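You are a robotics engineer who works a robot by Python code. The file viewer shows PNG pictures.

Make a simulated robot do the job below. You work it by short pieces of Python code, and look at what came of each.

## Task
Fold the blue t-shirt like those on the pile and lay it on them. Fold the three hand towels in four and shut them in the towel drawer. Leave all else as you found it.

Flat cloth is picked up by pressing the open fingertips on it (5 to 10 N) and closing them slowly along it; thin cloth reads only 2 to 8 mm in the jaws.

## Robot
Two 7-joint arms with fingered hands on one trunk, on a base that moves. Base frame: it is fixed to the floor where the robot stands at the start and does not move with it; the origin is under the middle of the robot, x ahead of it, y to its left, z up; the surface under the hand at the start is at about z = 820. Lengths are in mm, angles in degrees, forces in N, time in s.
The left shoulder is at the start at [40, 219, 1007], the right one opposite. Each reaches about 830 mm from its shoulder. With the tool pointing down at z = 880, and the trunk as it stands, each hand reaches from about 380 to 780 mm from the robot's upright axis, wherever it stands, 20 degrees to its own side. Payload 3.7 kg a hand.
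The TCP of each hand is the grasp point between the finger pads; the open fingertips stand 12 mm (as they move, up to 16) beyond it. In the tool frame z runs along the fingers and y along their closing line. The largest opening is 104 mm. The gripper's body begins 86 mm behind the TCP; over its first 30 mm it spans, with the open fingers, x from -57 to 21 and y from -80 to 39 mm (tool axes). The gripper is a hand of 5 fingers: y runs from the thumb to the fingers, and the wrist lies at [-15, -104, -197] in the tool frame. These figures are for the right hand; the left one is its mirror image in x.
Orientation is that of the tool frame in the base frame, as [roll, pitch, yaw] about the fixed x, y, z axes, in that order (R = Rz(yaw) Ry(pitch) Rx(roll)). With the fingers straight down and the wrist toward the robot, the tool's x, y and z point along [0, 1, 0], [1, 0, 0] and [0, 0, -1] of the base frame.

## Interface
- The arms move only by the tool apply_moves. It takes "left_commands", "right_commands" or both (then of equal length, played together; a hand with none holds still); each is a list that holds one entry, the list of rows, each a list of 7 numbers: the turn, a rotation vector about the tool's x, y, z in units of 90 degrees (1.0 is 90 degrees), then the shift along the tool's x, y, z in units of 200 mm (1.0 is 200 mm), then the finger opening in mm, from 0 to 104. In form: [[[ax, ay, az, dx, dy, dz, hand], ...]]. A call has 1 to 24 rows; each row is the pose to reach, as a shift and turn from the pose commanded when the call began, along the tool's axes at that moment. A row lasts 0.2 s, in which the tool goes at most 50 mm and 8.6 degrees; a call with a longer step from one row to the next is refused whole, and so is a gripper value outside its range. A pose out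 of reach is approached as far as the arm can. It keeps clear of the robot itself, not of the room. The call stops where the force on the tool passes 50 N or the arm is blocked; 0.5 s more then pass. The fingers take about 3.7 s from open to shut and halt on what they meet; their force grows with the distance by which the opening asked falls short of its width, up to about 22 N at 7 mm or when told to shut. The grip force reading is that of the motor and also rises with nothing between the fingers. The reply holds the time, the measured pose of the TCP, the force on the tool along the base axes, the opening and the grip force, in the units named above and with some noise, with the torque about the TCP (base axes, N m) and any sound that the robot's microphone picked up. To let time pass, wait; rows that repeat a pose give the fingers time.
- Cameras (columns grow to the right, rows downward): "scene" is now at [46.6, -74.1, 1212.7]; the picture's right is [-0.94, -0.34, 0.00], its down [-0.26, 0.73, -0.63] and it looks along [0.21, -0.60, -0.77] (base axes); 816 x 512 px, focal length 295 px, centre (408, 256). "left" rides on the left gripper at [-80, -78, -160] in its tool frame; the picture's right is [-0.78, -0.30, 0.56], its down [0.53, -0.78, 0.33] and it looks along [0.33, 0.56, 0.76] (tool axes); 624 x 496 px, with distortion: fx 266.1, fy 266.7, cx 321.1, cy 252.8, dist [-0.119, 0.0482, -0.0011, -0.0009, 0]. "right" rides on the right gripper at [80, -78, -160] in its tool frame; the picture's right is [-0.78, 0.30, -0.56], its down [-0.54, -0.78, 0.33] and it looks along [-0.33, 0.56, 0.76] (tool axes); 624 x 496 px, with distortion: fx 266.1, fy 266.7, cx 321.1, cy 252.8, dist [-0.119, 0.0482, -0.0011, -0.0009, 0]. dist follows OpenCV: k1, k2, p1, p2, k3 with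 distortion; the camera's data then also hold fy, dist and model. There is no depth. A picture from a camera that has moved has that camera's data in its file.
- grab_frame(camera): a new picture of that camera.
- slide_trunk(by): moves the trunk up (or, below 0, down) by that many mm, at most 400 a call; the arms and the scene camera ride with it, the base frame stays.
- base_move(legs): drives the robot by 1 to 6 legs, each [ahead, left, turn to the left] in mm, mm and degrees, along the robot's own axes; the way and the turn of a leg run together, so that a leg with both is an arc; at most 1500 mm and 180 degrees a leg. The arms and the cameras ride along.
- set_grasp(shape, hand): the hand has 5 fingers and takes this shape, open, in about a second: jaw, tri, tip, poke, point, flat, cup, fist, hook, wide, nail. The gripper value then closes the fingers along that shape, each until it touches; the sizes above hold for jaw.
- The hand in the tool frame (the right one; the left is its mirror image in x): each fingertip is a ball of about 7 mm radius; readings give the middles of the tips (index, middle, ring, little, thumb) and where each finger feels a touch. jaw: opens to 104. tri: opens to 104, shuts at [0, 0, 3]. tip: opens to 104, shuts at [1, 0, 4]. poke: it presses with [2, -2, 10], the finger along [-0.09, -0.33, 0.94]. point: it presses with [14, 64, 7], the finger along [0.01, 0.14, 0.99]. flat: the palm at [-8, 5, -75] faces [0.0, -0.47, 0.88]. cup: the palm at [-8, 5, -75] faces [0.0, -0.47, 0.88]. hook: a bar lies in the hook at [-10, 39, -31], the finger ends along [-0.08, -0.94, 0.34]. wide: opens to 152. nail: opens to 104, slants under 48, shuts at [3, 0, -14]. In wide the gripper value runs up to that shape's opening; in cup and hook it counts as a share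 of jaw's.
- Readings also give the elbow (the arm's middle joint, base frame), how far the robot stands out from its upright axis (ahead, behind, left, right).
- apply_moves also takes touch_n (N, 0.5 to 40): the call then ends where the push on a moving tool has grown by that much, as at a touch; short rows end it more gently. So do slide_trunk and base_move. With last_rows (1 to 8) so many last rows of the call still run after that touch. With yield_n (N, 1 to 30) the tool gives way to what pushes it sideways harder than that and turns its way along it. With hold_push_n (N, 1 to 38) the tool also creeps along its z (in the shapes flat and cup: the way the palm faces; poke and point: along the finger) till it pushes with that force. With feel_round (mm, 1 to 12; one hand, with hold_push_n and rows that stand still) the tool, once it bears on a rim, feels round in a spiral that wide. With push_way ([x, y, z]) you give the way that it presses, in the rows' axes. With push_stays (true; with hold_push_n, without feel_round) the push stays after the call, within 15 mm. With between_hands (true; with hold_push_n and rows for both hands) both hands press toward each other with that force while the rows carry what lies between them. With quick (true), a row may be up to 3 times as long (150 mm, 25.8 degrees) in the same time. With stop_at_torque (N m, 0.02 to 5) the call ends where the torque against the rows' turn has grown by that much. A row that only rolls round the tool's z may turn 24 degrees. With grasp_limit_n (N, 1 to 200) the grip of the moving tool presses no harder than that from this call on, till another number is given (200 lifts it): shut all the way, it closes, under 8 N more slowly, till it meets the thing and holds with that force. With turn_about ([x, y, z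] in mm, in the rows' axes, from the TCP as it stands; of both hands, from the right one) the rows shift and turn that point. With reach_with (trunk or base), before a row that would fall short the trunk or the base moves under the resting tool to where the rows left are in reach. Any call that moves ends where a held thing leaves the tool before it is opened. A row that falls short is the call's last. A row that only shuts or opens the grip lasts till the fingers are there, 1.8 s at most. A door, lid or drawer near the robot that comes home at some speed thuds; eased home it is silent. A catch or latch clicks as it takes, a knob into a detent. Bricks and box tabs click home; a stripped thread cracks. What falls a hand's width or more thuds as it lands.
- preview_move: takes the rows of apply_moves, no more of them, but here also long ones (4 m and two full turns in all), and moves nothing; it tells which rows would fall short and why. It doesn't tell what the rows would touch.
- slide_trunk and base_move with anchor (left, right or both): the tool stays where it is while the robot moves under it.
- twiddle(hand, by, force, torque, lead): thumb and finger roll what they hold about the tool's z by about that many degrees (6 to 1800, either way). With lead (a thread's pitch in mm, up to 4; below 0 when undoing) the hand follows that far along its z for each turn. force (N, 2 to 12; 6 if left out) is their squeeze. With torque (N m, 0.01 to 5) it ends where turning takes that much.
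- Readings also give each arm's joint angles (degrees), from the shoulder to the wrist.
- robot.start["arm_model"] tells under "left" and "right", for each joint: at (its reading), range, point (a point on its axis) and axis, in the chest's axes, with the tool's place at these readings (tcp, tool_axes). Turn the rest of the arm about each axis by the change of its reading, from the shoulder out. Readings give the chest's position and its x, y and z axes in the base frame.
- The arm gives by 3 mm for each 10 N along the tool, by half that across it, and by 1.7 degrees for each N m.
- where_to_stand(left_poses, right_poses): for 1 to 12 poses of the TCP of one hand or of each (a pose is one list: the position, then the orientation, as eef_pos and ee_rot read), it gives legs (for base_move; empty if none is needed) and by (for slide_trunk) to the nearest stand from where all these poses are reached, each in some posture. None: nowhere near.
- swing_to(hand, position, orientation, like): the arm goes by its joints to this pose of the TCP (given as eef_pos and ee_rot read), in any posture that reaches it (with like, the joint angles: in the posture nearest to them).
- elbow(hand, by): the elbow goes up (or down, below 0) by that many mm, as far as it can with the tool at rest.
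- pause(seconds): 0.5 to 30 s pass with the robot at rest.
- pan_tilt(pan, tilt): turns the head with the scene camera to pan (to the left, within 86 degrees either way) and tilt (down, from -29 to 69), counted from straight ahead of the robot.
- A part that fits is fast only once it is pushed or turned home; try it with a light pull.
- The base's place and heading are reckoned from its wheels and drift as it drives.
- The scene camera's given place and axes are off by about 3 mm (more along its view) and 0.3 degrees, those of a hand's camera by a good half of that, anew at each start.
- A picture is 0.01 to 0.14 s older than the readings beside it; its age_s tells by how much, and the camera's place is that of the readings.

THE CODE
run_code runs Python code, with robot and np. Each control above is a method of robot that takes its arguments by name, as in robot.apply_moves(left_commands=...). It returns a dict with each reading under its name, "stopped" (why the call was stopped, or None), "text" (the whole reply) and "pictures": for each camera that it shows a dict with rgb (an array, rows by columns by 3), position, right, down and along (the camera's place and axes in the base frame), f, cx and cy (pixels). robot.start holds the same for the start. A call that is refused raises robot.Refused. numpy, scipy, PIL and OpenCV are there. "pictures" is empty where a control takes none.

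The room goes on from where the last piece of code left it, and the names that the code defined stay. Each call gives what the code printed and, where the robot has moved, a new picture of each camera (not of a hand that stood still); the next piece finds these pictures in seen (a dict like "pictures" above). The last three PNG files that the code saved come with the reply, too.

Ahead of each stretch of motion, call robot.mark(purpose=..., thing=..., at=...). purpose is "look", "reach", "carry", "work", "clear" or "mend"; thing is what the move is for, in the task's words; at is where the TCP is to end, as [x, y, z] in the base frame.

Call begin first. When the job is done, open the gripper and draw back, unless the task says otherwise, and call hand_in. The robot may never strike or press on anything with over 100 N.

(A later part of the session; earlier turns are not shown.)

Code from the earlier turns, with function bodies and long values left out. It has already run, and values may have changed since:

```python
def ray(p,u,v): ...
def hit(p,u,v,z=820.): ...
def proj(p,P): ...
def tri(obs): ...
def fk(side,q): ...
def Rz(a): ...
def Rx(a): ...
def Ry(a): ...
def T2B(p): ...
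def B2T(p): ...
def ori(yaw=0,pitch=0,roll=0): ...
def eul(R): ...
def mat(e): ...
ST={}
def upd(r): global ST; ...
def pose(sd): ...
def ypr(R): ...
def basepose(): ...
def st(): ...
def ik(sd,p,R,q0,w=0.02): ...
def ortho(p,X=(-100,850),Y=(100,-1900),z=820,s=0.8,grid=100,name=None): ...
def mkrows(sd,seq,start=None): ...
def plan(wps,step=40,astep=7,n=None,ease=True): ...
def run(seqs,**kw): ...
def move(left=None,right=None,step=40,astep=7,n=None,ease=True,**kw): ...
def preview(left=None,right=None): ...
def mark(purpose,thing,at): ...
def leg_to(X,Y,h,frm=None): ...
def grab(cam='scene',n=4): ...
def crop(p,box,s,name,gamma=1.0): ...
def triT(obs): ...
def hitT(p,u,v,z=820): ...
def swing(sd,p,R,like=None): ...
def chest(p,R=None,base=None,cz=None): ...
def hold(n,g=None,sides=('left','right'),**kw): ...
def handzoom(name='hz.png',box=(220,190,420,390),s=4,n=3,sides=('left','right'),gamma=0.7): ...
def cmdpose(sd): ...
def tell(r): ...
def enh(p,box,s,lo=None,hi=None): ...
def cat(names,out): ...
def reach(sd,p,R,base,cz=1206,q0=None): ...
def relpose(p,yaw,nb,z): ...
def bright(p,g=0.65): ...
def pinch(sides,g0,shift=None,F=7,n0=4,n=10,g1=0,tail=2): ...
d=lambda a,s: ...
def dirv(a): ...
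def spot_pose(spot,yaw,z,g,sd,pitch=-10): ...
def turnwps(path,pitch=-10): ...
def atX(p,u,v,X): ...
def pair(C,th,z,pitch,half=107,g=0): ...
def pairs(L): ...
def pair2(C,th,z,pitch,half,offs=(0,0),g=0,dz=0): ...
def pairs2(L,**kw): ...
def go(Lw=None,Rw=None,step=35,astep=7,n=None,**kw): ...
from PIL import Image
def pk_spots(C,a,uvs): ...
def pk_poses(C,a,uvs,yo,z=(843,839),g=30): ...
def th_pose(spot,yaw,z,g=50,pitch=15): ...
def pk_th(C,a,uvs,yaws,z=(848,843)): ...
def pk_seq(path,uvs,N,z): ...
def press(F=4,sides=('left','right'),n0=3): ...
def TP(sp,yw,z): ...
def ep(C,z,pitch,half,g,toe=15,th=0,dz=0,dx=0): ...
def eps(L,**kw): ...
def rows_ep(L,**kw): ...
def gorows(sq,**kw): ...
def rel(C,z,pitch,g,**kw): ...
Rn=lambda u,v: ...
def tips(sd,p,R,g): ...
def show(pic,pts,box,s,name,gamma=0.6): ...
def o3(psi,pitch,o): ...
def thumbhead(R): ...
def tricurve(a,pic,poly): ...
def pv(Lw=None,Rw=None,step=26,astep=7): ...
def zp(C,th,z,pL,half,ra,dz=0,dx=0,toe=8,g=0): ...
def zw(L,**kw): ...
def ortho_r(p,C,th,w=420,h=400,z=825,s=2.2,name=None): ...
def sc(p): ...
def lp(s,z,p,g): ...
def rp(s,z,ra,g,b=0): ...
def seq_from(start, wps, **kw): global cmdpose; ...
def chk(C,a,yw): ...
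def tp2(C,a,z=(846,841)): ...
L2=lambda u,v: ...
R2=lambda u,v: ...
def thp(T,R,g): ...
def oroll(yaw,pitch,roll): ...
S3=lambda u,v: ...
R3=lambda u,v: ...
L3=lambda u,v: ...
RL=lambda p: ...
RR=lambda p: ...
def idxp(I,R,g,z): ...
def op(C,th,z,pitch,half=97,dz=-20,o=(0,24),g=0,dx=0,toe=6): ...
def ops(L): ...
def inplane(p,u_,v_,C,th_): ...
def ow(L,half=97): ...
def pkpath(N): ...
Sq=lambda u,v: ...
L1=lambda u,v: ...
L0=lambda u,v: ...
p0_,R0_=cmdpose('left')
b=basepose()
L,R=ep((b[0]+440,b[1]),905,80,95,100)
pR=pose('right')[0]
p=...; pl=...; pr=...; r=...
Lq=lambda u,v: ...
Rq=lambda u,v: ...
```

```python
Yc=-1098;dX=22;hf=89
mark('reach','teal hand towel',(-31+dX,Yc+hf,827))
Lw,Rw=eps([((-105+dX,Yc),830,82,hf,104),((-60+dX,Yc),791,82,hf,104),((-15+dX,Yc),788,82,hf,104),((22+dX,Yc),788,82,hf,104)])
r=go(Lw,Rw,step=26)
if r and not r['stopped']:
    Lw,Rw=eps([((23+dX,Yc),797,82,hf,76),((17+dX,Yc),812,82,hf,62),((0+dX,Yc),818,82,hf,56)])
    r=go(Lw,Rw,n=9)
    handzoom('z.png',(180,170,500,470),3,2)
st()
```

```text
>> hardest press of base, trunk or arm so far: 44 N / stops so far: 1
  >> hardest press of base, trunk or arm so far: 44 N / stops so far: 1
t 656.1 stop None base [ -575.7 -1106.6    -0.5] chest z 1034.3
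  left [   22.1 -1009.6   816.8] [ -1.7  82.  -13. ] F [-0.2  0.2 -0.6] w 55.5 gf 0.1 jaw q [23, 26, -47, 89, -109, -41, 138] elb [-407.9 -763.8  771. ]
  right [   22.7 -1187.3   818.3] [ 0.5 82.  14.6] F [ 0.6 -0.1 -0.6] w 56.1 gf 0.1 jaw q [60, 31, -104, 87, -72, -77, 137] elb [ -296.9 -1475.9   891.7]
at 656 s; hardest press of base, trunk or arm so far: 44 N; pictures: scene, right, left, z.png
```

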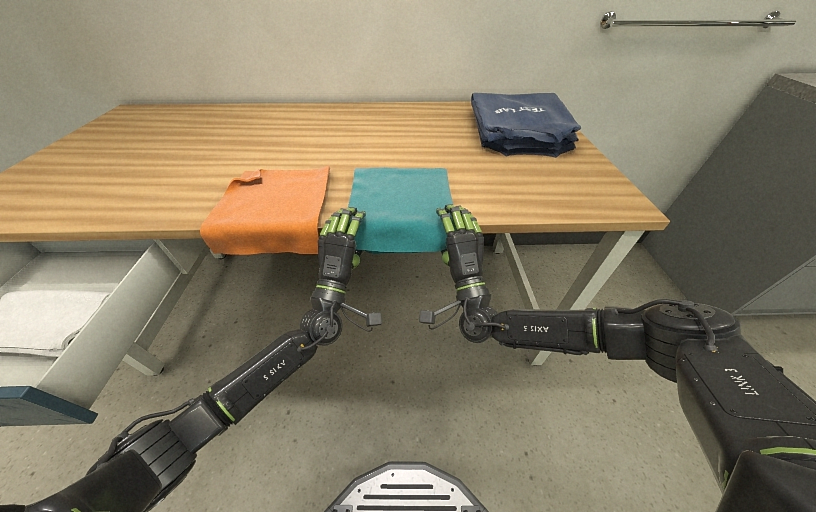

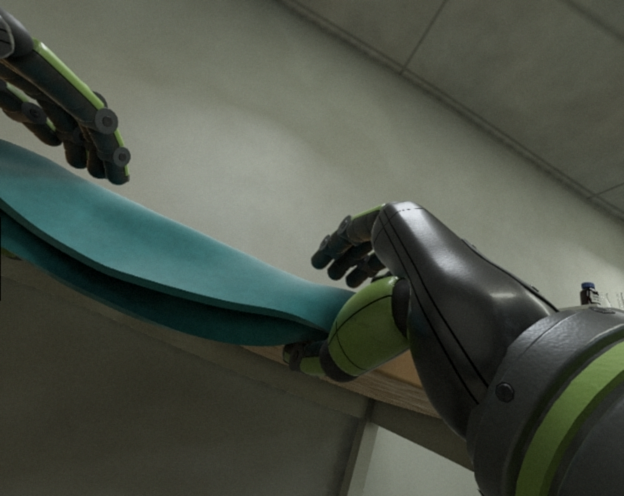

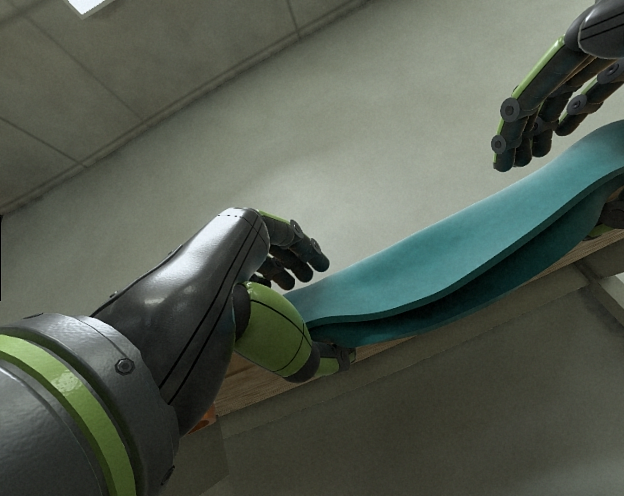

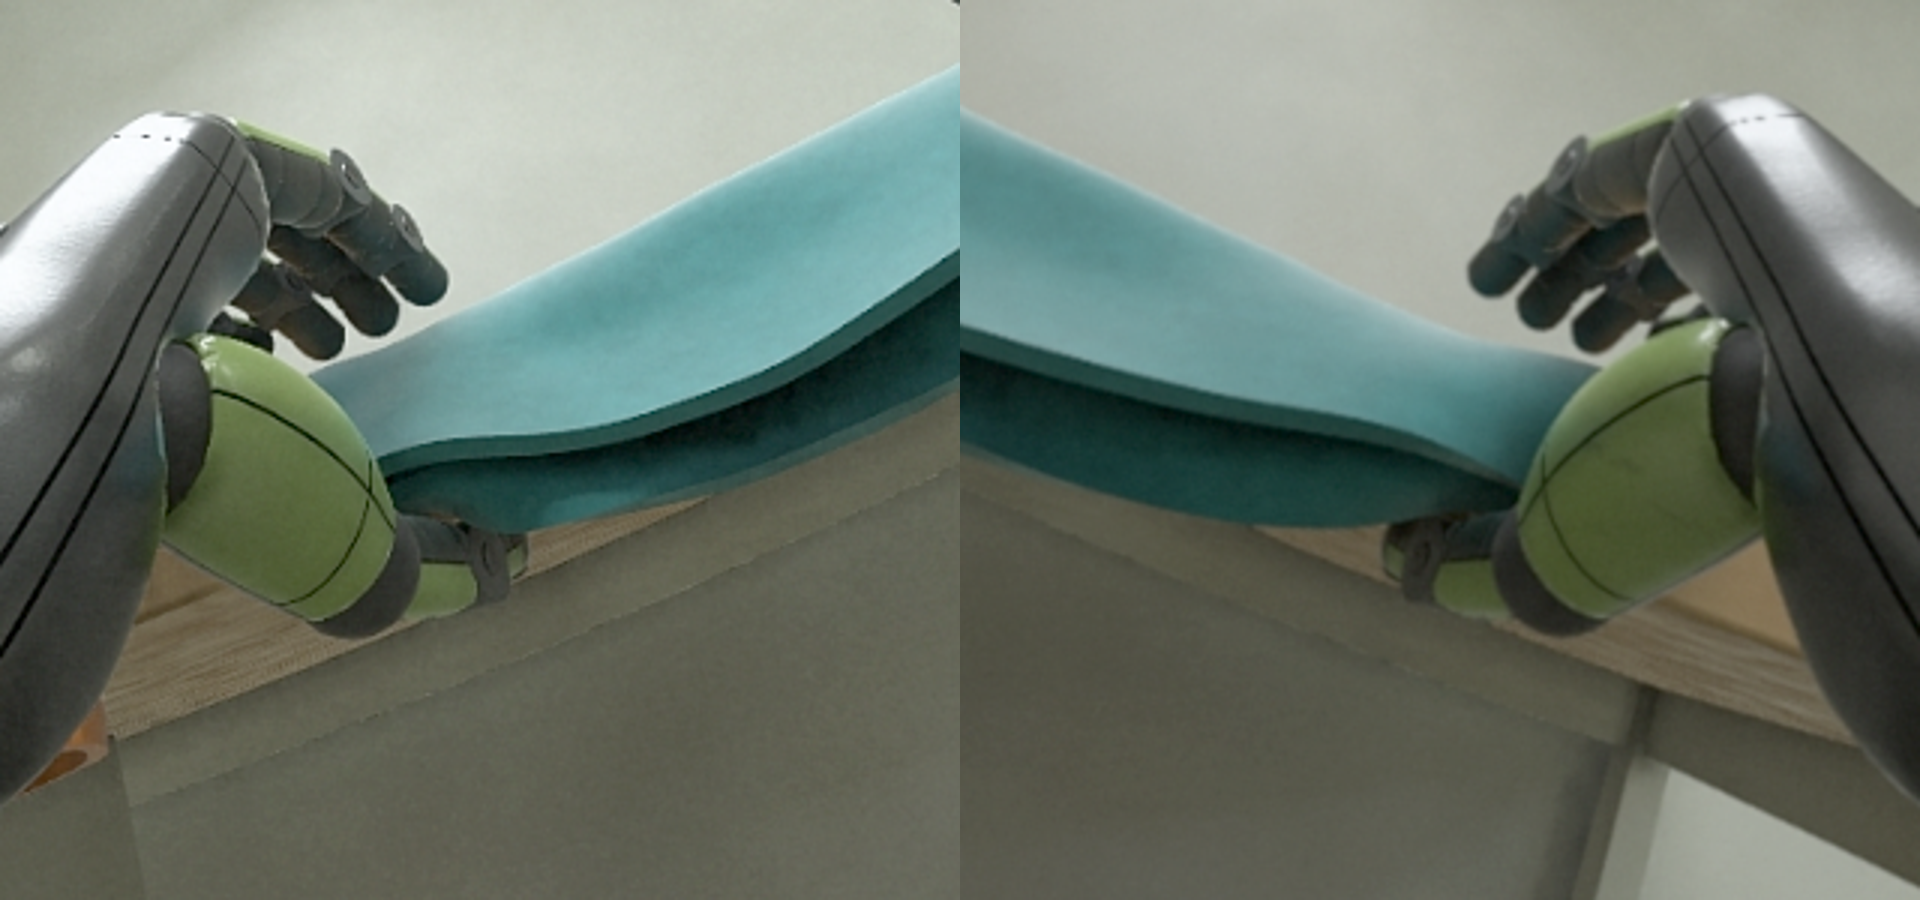

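```python
Lw,Rw=eps([((-18+dX,Yc),821,82,hf,52),((-28+dX,Yc),826,82,hf,36),((-32+dX,Yc),827,82,hf,22)])
r=go(Lw,Rw,n=7)
handzoom('z.png',(200,190,480,430),3.4,2)
p=grab('scene',3); crop(p,(310,150,510,290),7,'s.png')
st()
```

```text
>> hardest press of base, trunk or arm so far: 44 N / stops so far: 1
t 658.2 stop None base [ -575.7 -1106.6    -0.5] chest z 1034.3
  left [  -10.2 -1009.7   827.1] [  1.1  81.8 -16.3] F [-0.4  0.4 -0.7] w 26.4 gf 0.0 jaw q [18, 28, -45, 97, -106, -40, 133] elb [-432.3 -751.9  766.1]
  right [  -10.5 -1187.3   826.6] [ 0.  82.  14.6] F [ 0.4 -0.  -0.8] w 25.1 gf 0.1 jaw q [59, 34, -104, 96, -72, -79, 131] elb [ -307.4 -1490.6   891. ]
at 659 s; hardest press of base, trunk or arm so far: 44 N; pictures: scene, right, left, z.png, s.png
```

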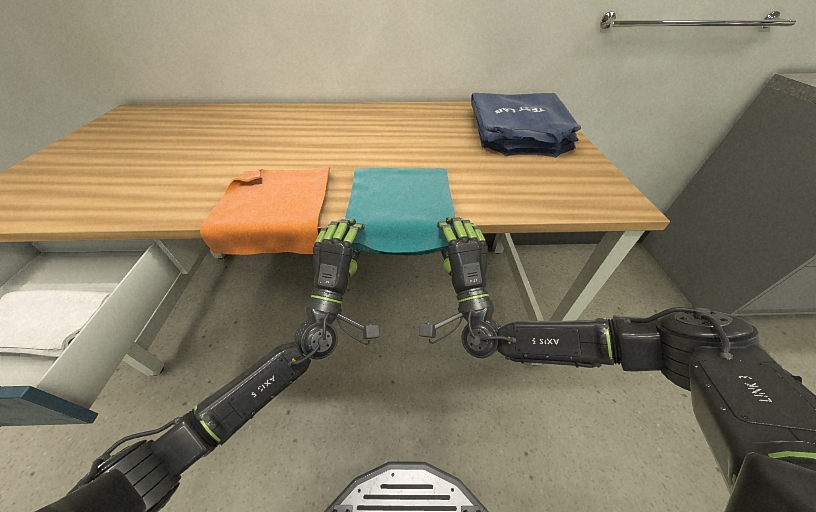

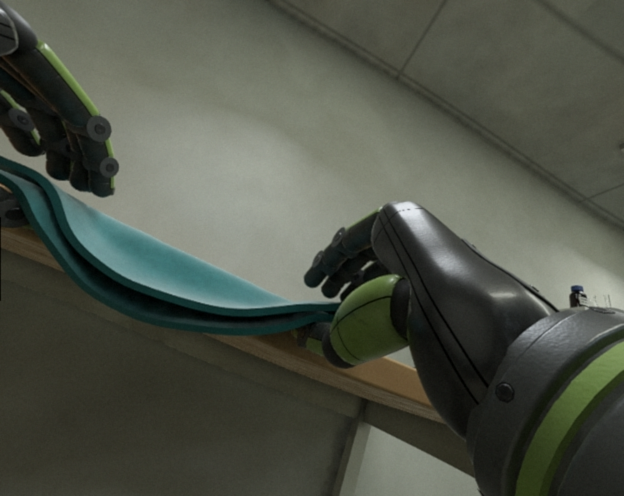

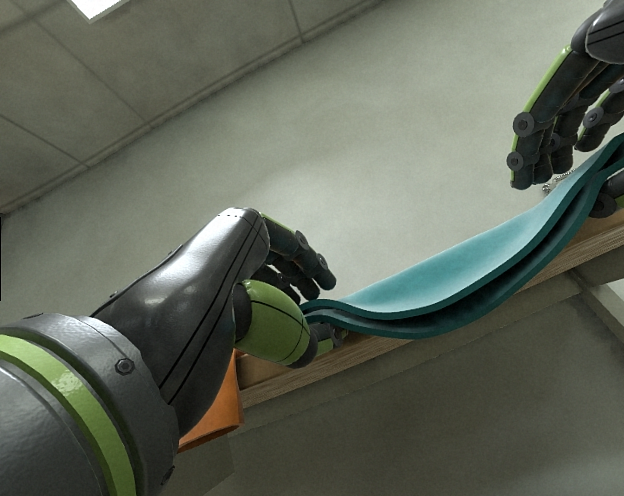

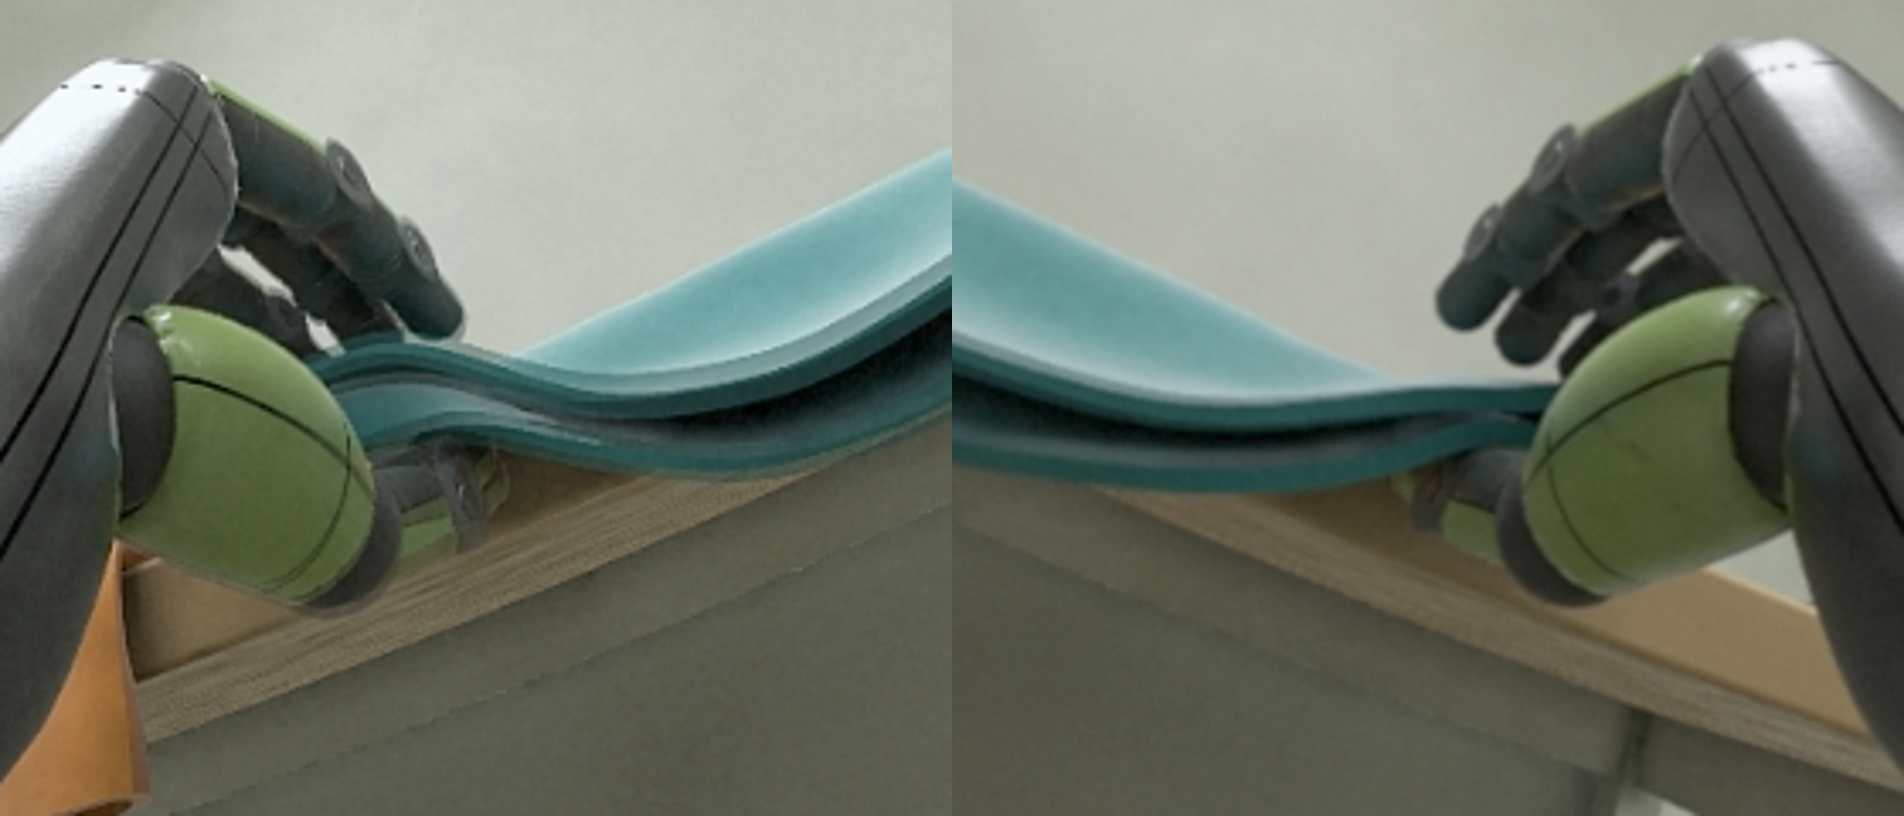

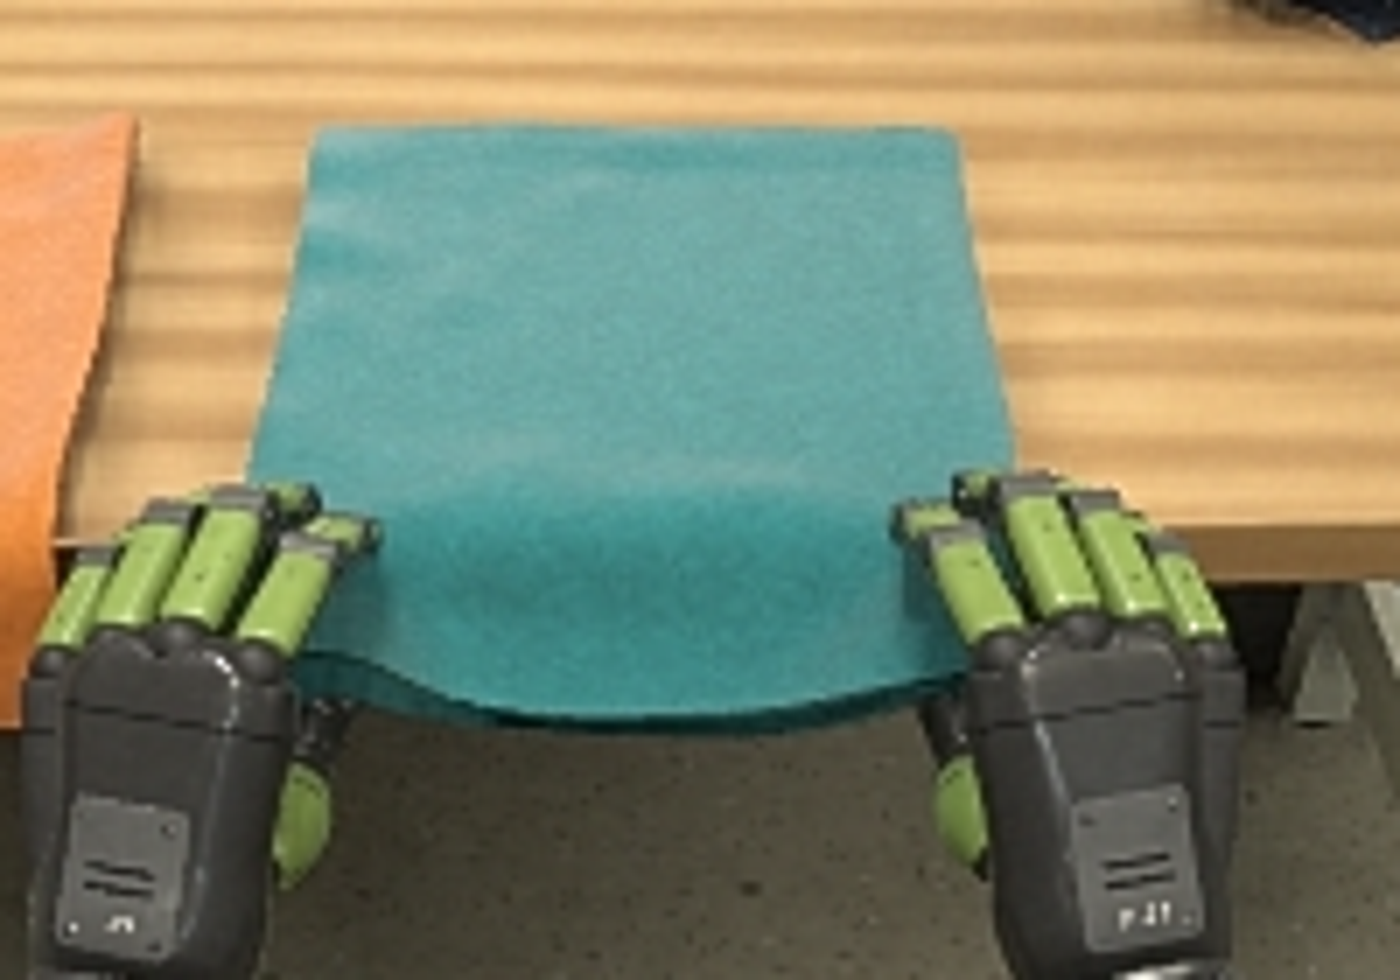

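```python
r=hold(1,g=[0]); print(ST['left_grip_width'],ST['right_grip_width'])
mark('carry','teal hand towel',(-260,Yc+90,1085))
Lw,Rw=eps([((-35,Yc),845,76,hf+.5,0),((-72,Yc),875,64,hf+1,0)])
r=go(Lw,Rw,step=20)
if r and not r['stopped']:
    r=upd(robot.base_move(legs=[[-190,0,0]])); tell(r)
    Xh=pose('left')[0][0]; Yh=(pose('left')[0][1]+pose('right')[0][1])/2
    Lw,Rw=eps([((Xh+2,Yh),940,48,hf+1.5,0),((Xh+4,Yh),1010,34,hf+2,0)])
    r=go(Lw,Rw,step=28)
    r=upd(robot.slide_trunk(by=82)); tell(r)
st()
p=grab('scene',1); crop(p,(280,60,540,330),5,'s.png',0.8)
```

```text
>> hardest press of base, trunk or arm so far: 44 N / stops so far: 1
0.0 0.0
  >> hardest press of base, trunk or arm so far: 44 N / stops so far: 1
  >> hardest press of base, trunk or arm so far: 44 N / stops so far: 1
  >> hardest press of base, trunk or arm so far: 44 N / stops so far: 1
  >> hardest press of base, trunk or arm so far: 44 N / stops so far: 1
t 668.0 stop None base [ -764.6 -1107.2     0. ] chest z 1117.3
  left [ -258.9 -1003.1  1091. ] [ -0.1  34.2 -14.8] F [-0.4  0.1 -1. ] w 0.0 gf 21.8 jaw q [56, 30, -33, 132, 23, -92, 54] elb [-482.6 -737.6  975.1]
  right [ -259.2 -1184.6  1091.4] [-0.1 33.9 15.1] F [ 0.2  0.1 -0.5] w 0.0 gf 21.9 jaw q [95, 46, -80, 130, 32, -77, 90] elb [ -493.2 -1536.9  1143.9]
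at 668 s; hardest press of base, trunk or arm so far: 44 N; pictures: scene, right, left, s.png
```

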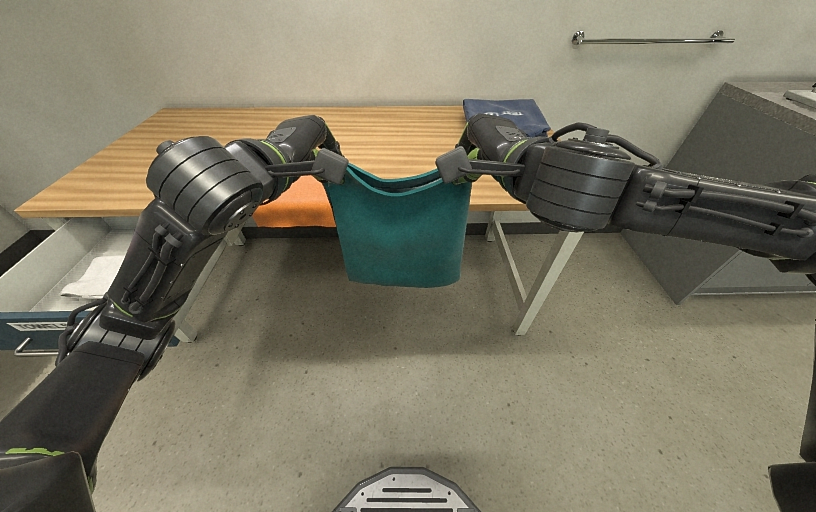

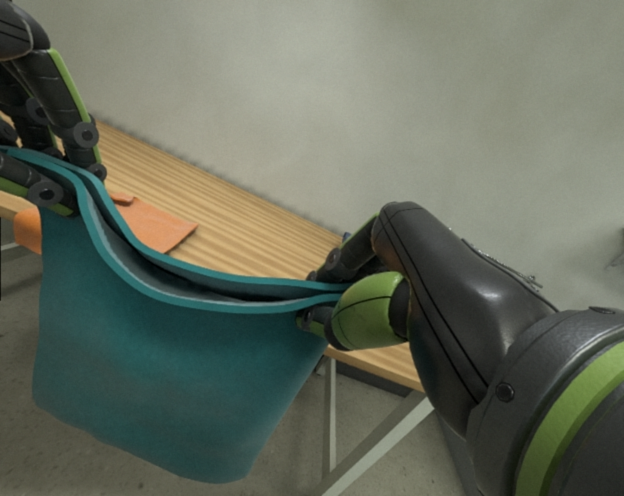

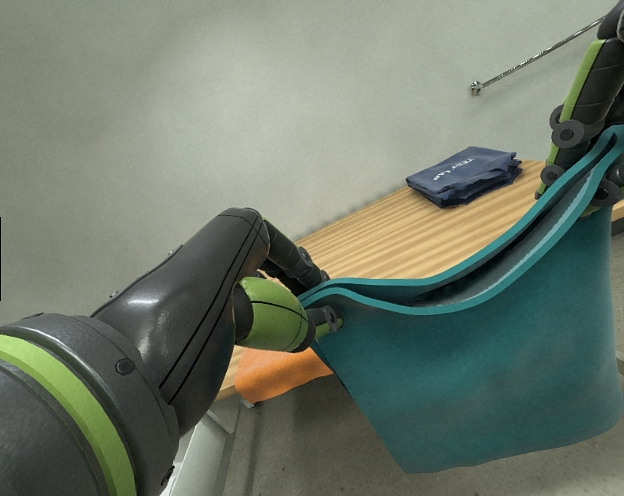

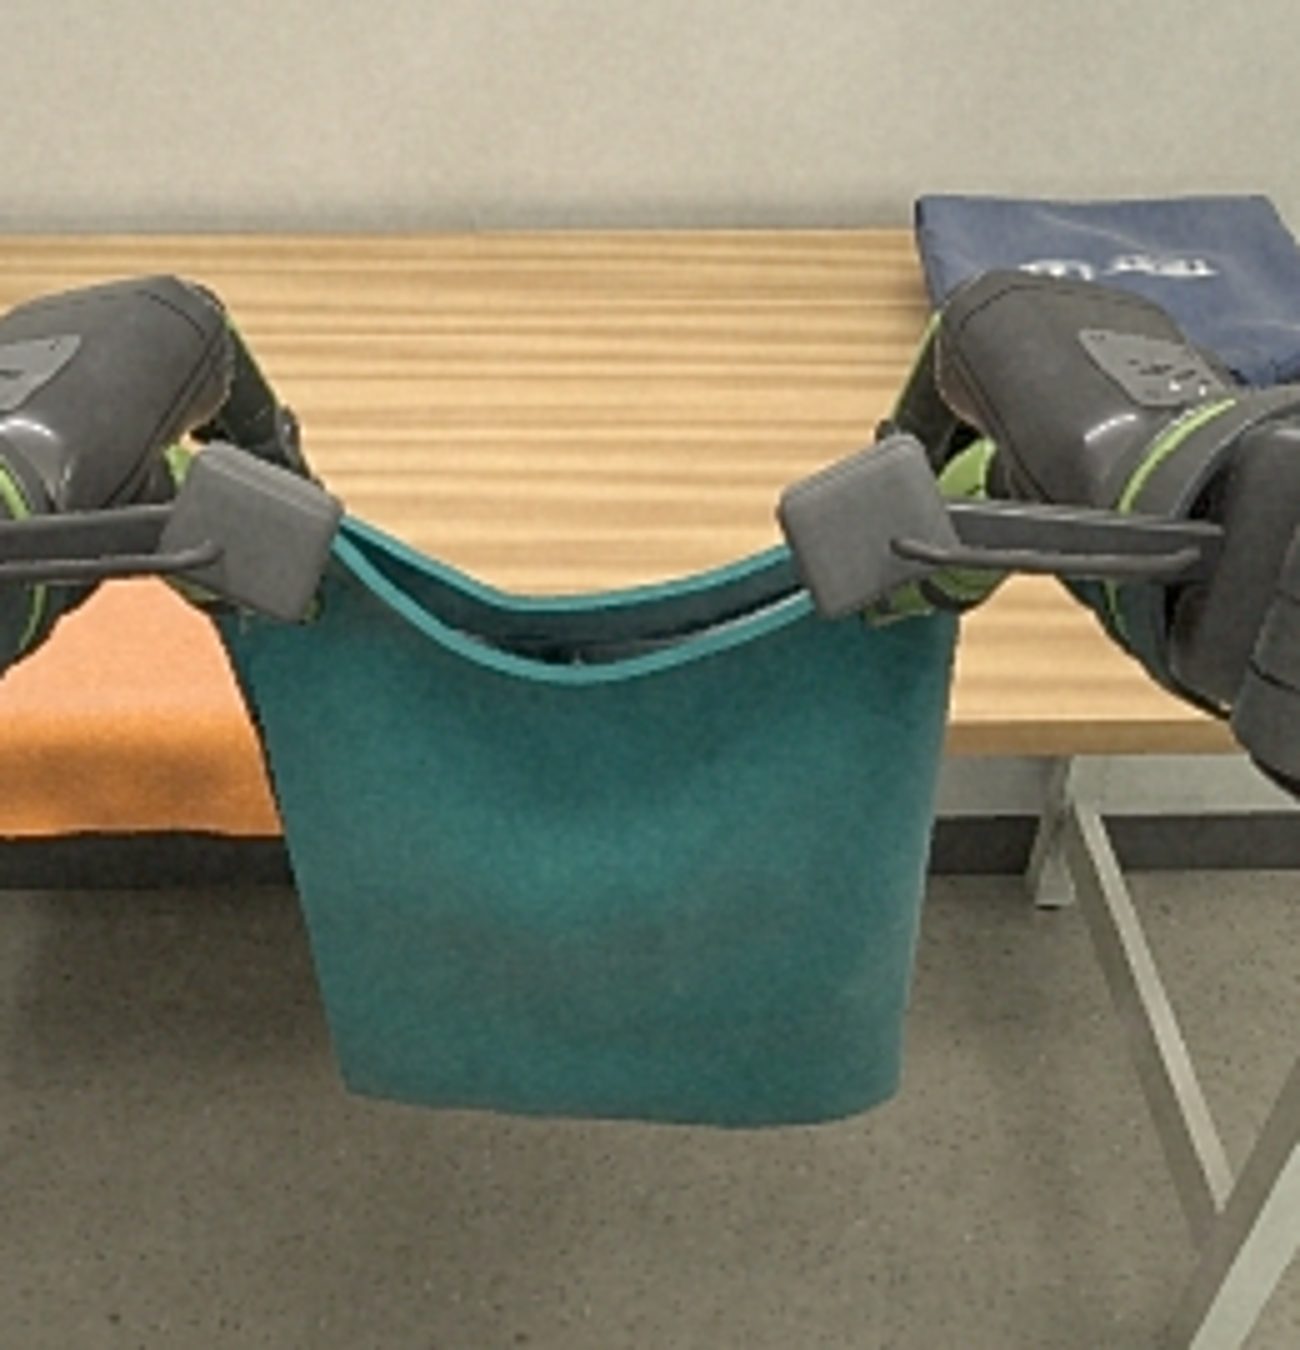

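```python
mark('carry','teal hand towel',(-259,-205,1091))
r=upd(robot.base_move(legs=[leg_to(-765,-300,0)])); tell(r)
r=upd(robot.pan_tilt(pan=0,tilt=54)); st()
p=grab('scene',2); Image.fromarray(p['rgb']).resize((1632,1024),Image.BICUBIC).save('s.png')
```

```text
>> hardest press of base, trunk or arm so far: 44 N / stops so far: 1
t 674.4 stop None base [-768.8 -285.1   -0.2] chest z 1117.3
  left [-262.8 -186.9 1091.8] [ -0.1  34.2 -14.9] F [-0.2  0.2 -0.9] w 0.0 gf 22.2 jaw q [56, 30, -33, 132, 23, -93, 54] elb [-486.2   78.4  976.1]
  right [-263.7 -368.6 1091.5] [-0.1 33.9 15.1] F [ 0.3  0.3 -0.6] w 0.0 gf 21.7 jaw q [96, 46, -80, 130, 32, -77, 90] elb [-496.7 -720.8 1143.9]
at 674 s; hardest press of base, trunk or arm so far: 44 N; pictures: scene, right, left, s.png
```

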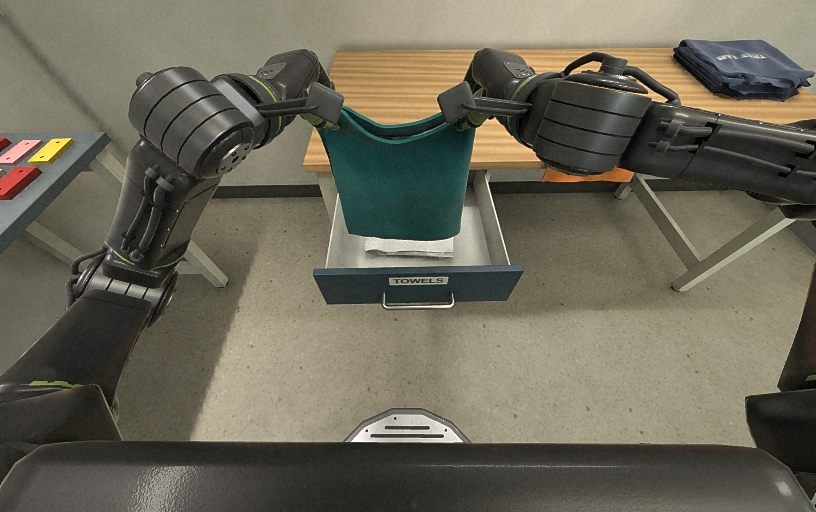

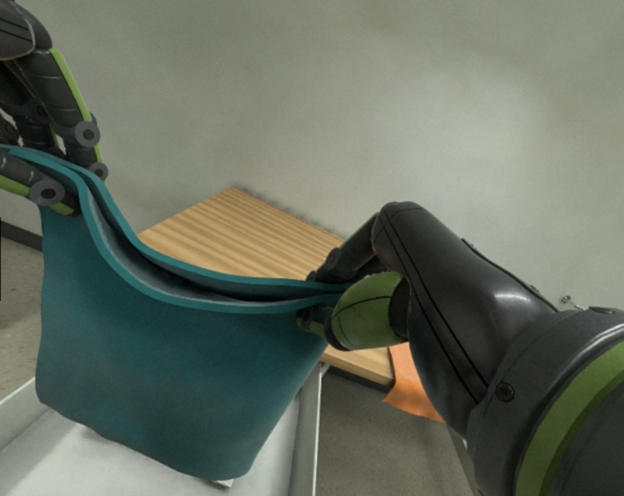

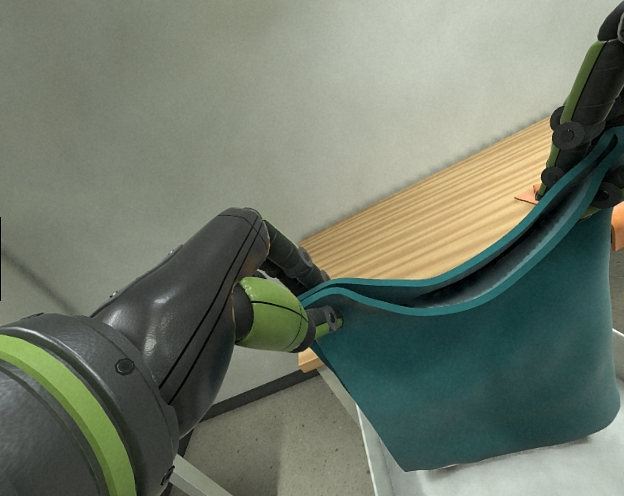

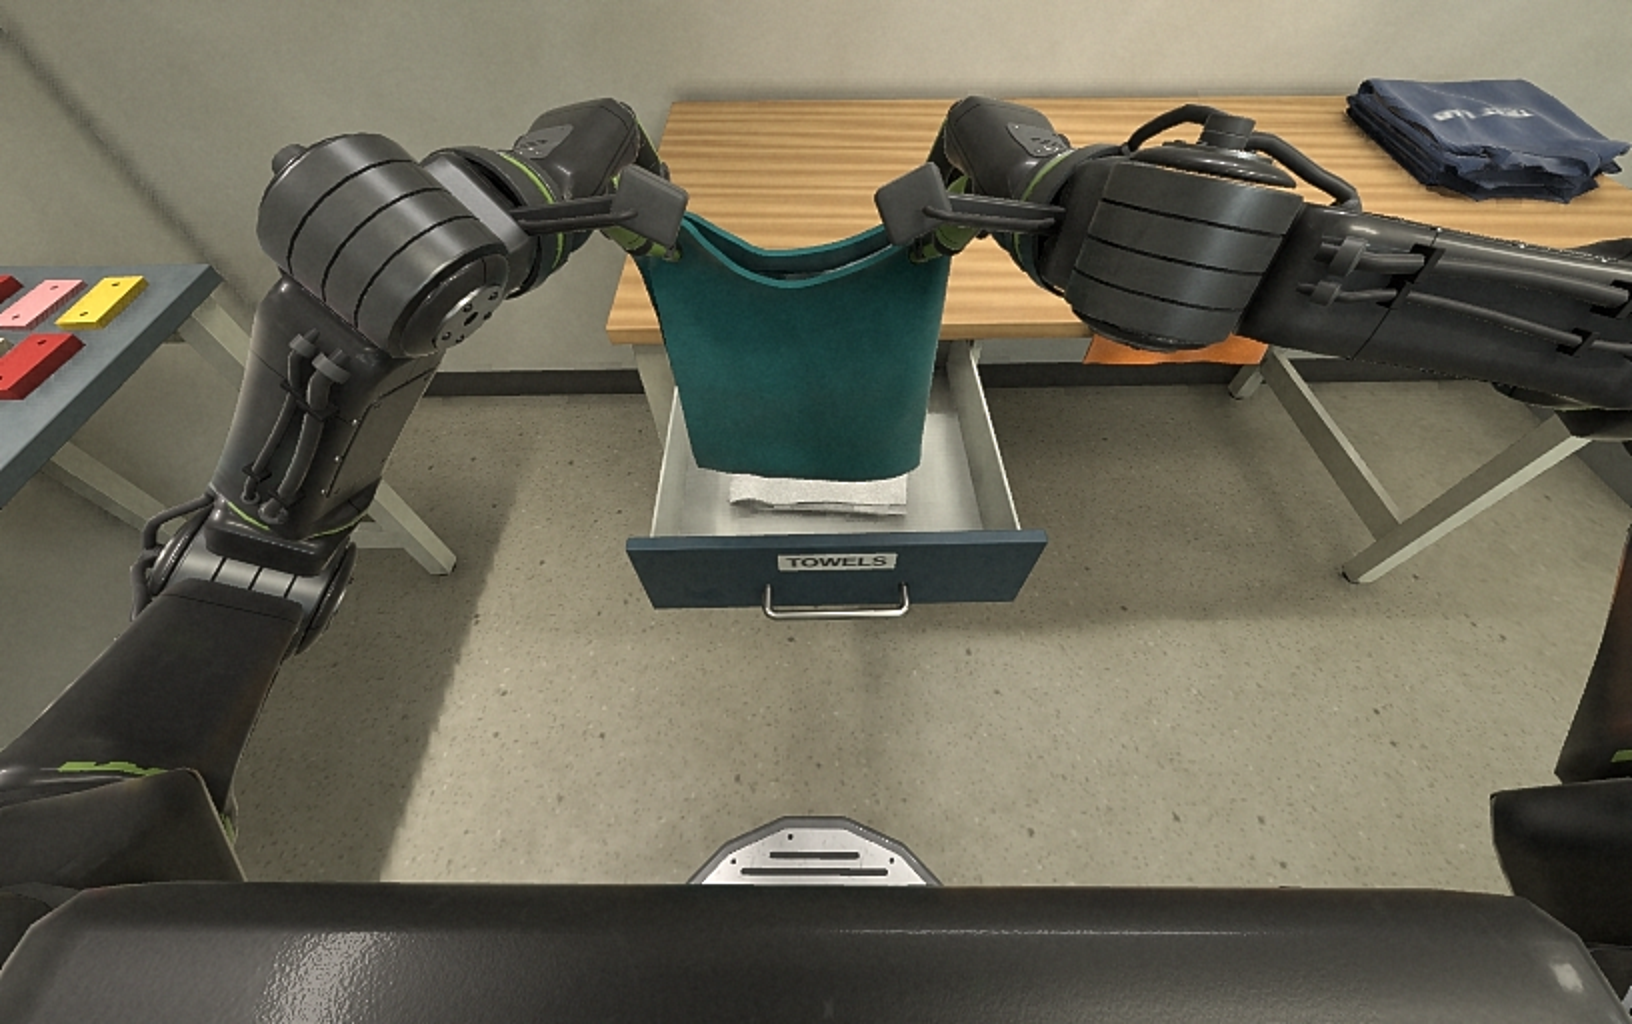

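```python
p=grab('scene',3);pl=grab('left',2);pr=grab('right',2)
print('drawer front top',hitT(p,315,270,789),hitT(p,522,266,789),'table edge',hitT(p,306,165.5,821),hitT(p,520,161,821))
for z in (670,685): print('white',z,hitT(p,364.5,252,z),hitT(p,410,253,z),hitT(p,453,251.5,z),'low',hitT(p,453,257.5,z),hitT(p,410,256.5,z),hitT(p,368,255,z))
print('BL',triT([(pl,406,471),(pr,39,402)]),triT([(pl,406,471),(pr,39,402),(p,349,233)]))
crop(pl,(380,380,624,496),4,'a.png',0.6);crop(pr,(20,380,264,496),4,'b.png',0.5);cat(['a.png','b.png'],'z.png')
crop(p,(335,210,480,275),10,'s.png',0.7)
```

```text
drawer front top [-326.   -89.5  789. ] [-316.7 -535.9  789. ] table edge [-11.9 -16.1 821. ] [   6.2 -594.5  821. ]
white 670 [-189. -170.  670.] [-192.7 -294.8  670. ] [-187.9 -413.   670. ] low [-208.2 -411.1  670. ] [-204.6 -294.7  670. ] [-199.3 -180.4  670. ]
white 685 [-200.3 -172.7  685. ] [-203.9 -294.7  685. ] [-199.1 -410.1  685. ] low [-219.  -408.3  685. ] [-215.4 -294.6  685. ] [-210.2 -182.9  685. ]
BL (array([-262.4, -167.2,  836. ]), array([0.1, 0.1])) (array([-261.3, -165.1,  834.1]), array([1.8, 1.1, 2.8]))
at 674 s; hardest press of base, trunk or arm so far: 44 N; pictures: z.png, s.png
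```

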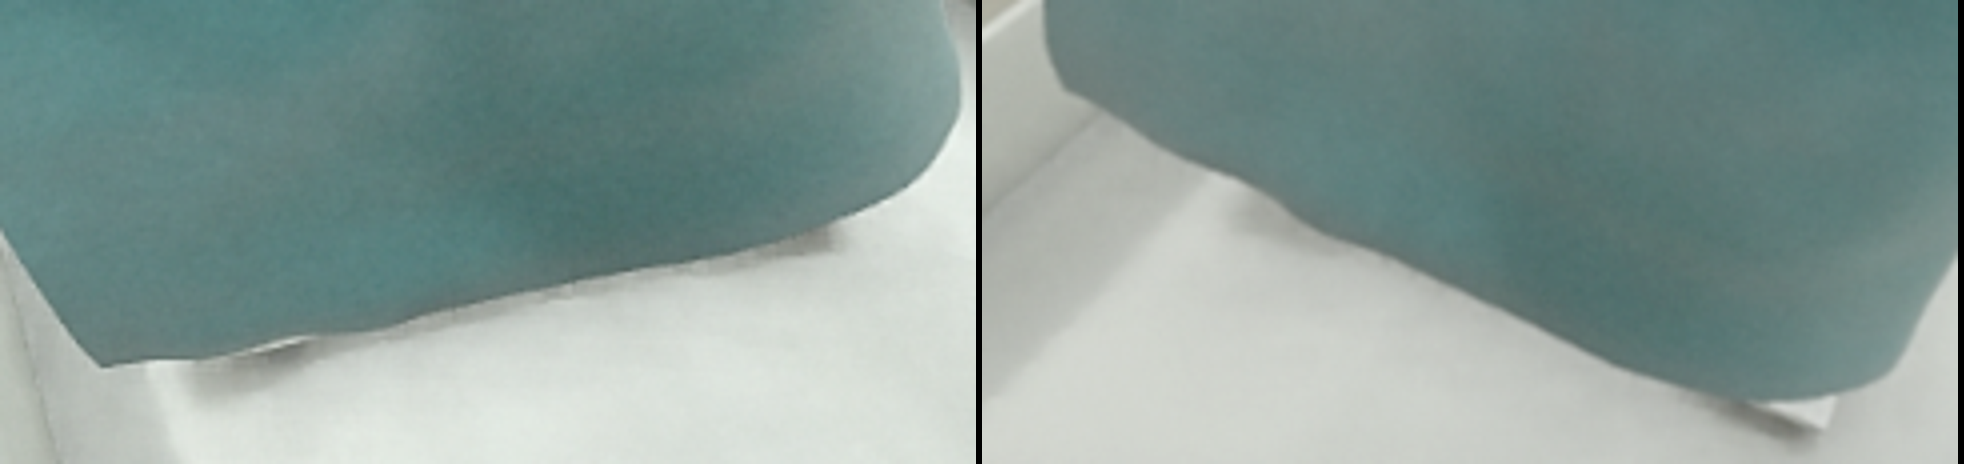

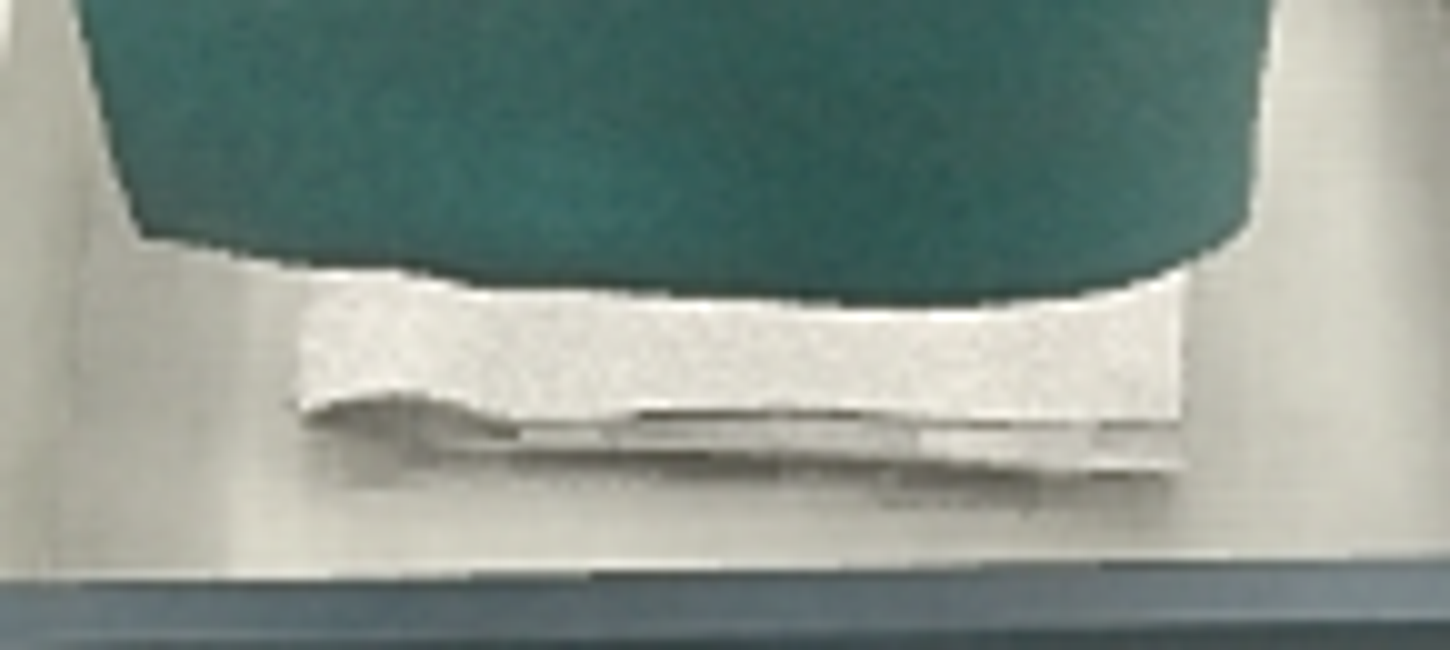

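```python
Yc=-283;hf=93
mark('carry','teal hand towel',(-262,Yc+hf,946))
Lw,Rw=eps([((-262,Yc+2),1020,22,92,0),((-262,Yc),946,10,hf,0)])
r=go(Lw,Rw,step=22); st()
p=grab('scene',2);pl=grab('left',2);pr=grab('right',2)
crop(pl,(330,290,624,440),3.3,'a.png',0.6);crop(pr,(20,290,314,440),3.3,'b.png',0.5);cat(['a.png','b.png'],'z.png')
crop(p,(335,210,480,285),10,'s.png',0.7)
```

```text
>> hardest press of base, trunk or arm so far: 44 N / stops so far: 1
t 676.4 stop None base [-768.8 -285.1   -0.2] chest z 1118.2
  left [-262.3 -189.9  945.8] [ -0.2  10.3 -14.8] F [-0.2  0.  -0.7] w 0.0 gf 22.0 jaw q [45, 29, -36, 122, 30, -92, 54] elb [-517.5   74.4  930.9]
  right [-262.1 -375.9  945.7] [-0.  10.  14.9] F [ 0.2  0.5 -0.3] w 0.0 gf 22.0 jaw q [85, 45, -85, 120, 44, -70, 86] elb [-493.6 -718.3 1097.9]
at 677 s; hardest press of base, trunk or arm so far: 44 N; pictures: scene, right, left, z.png, s.png
```

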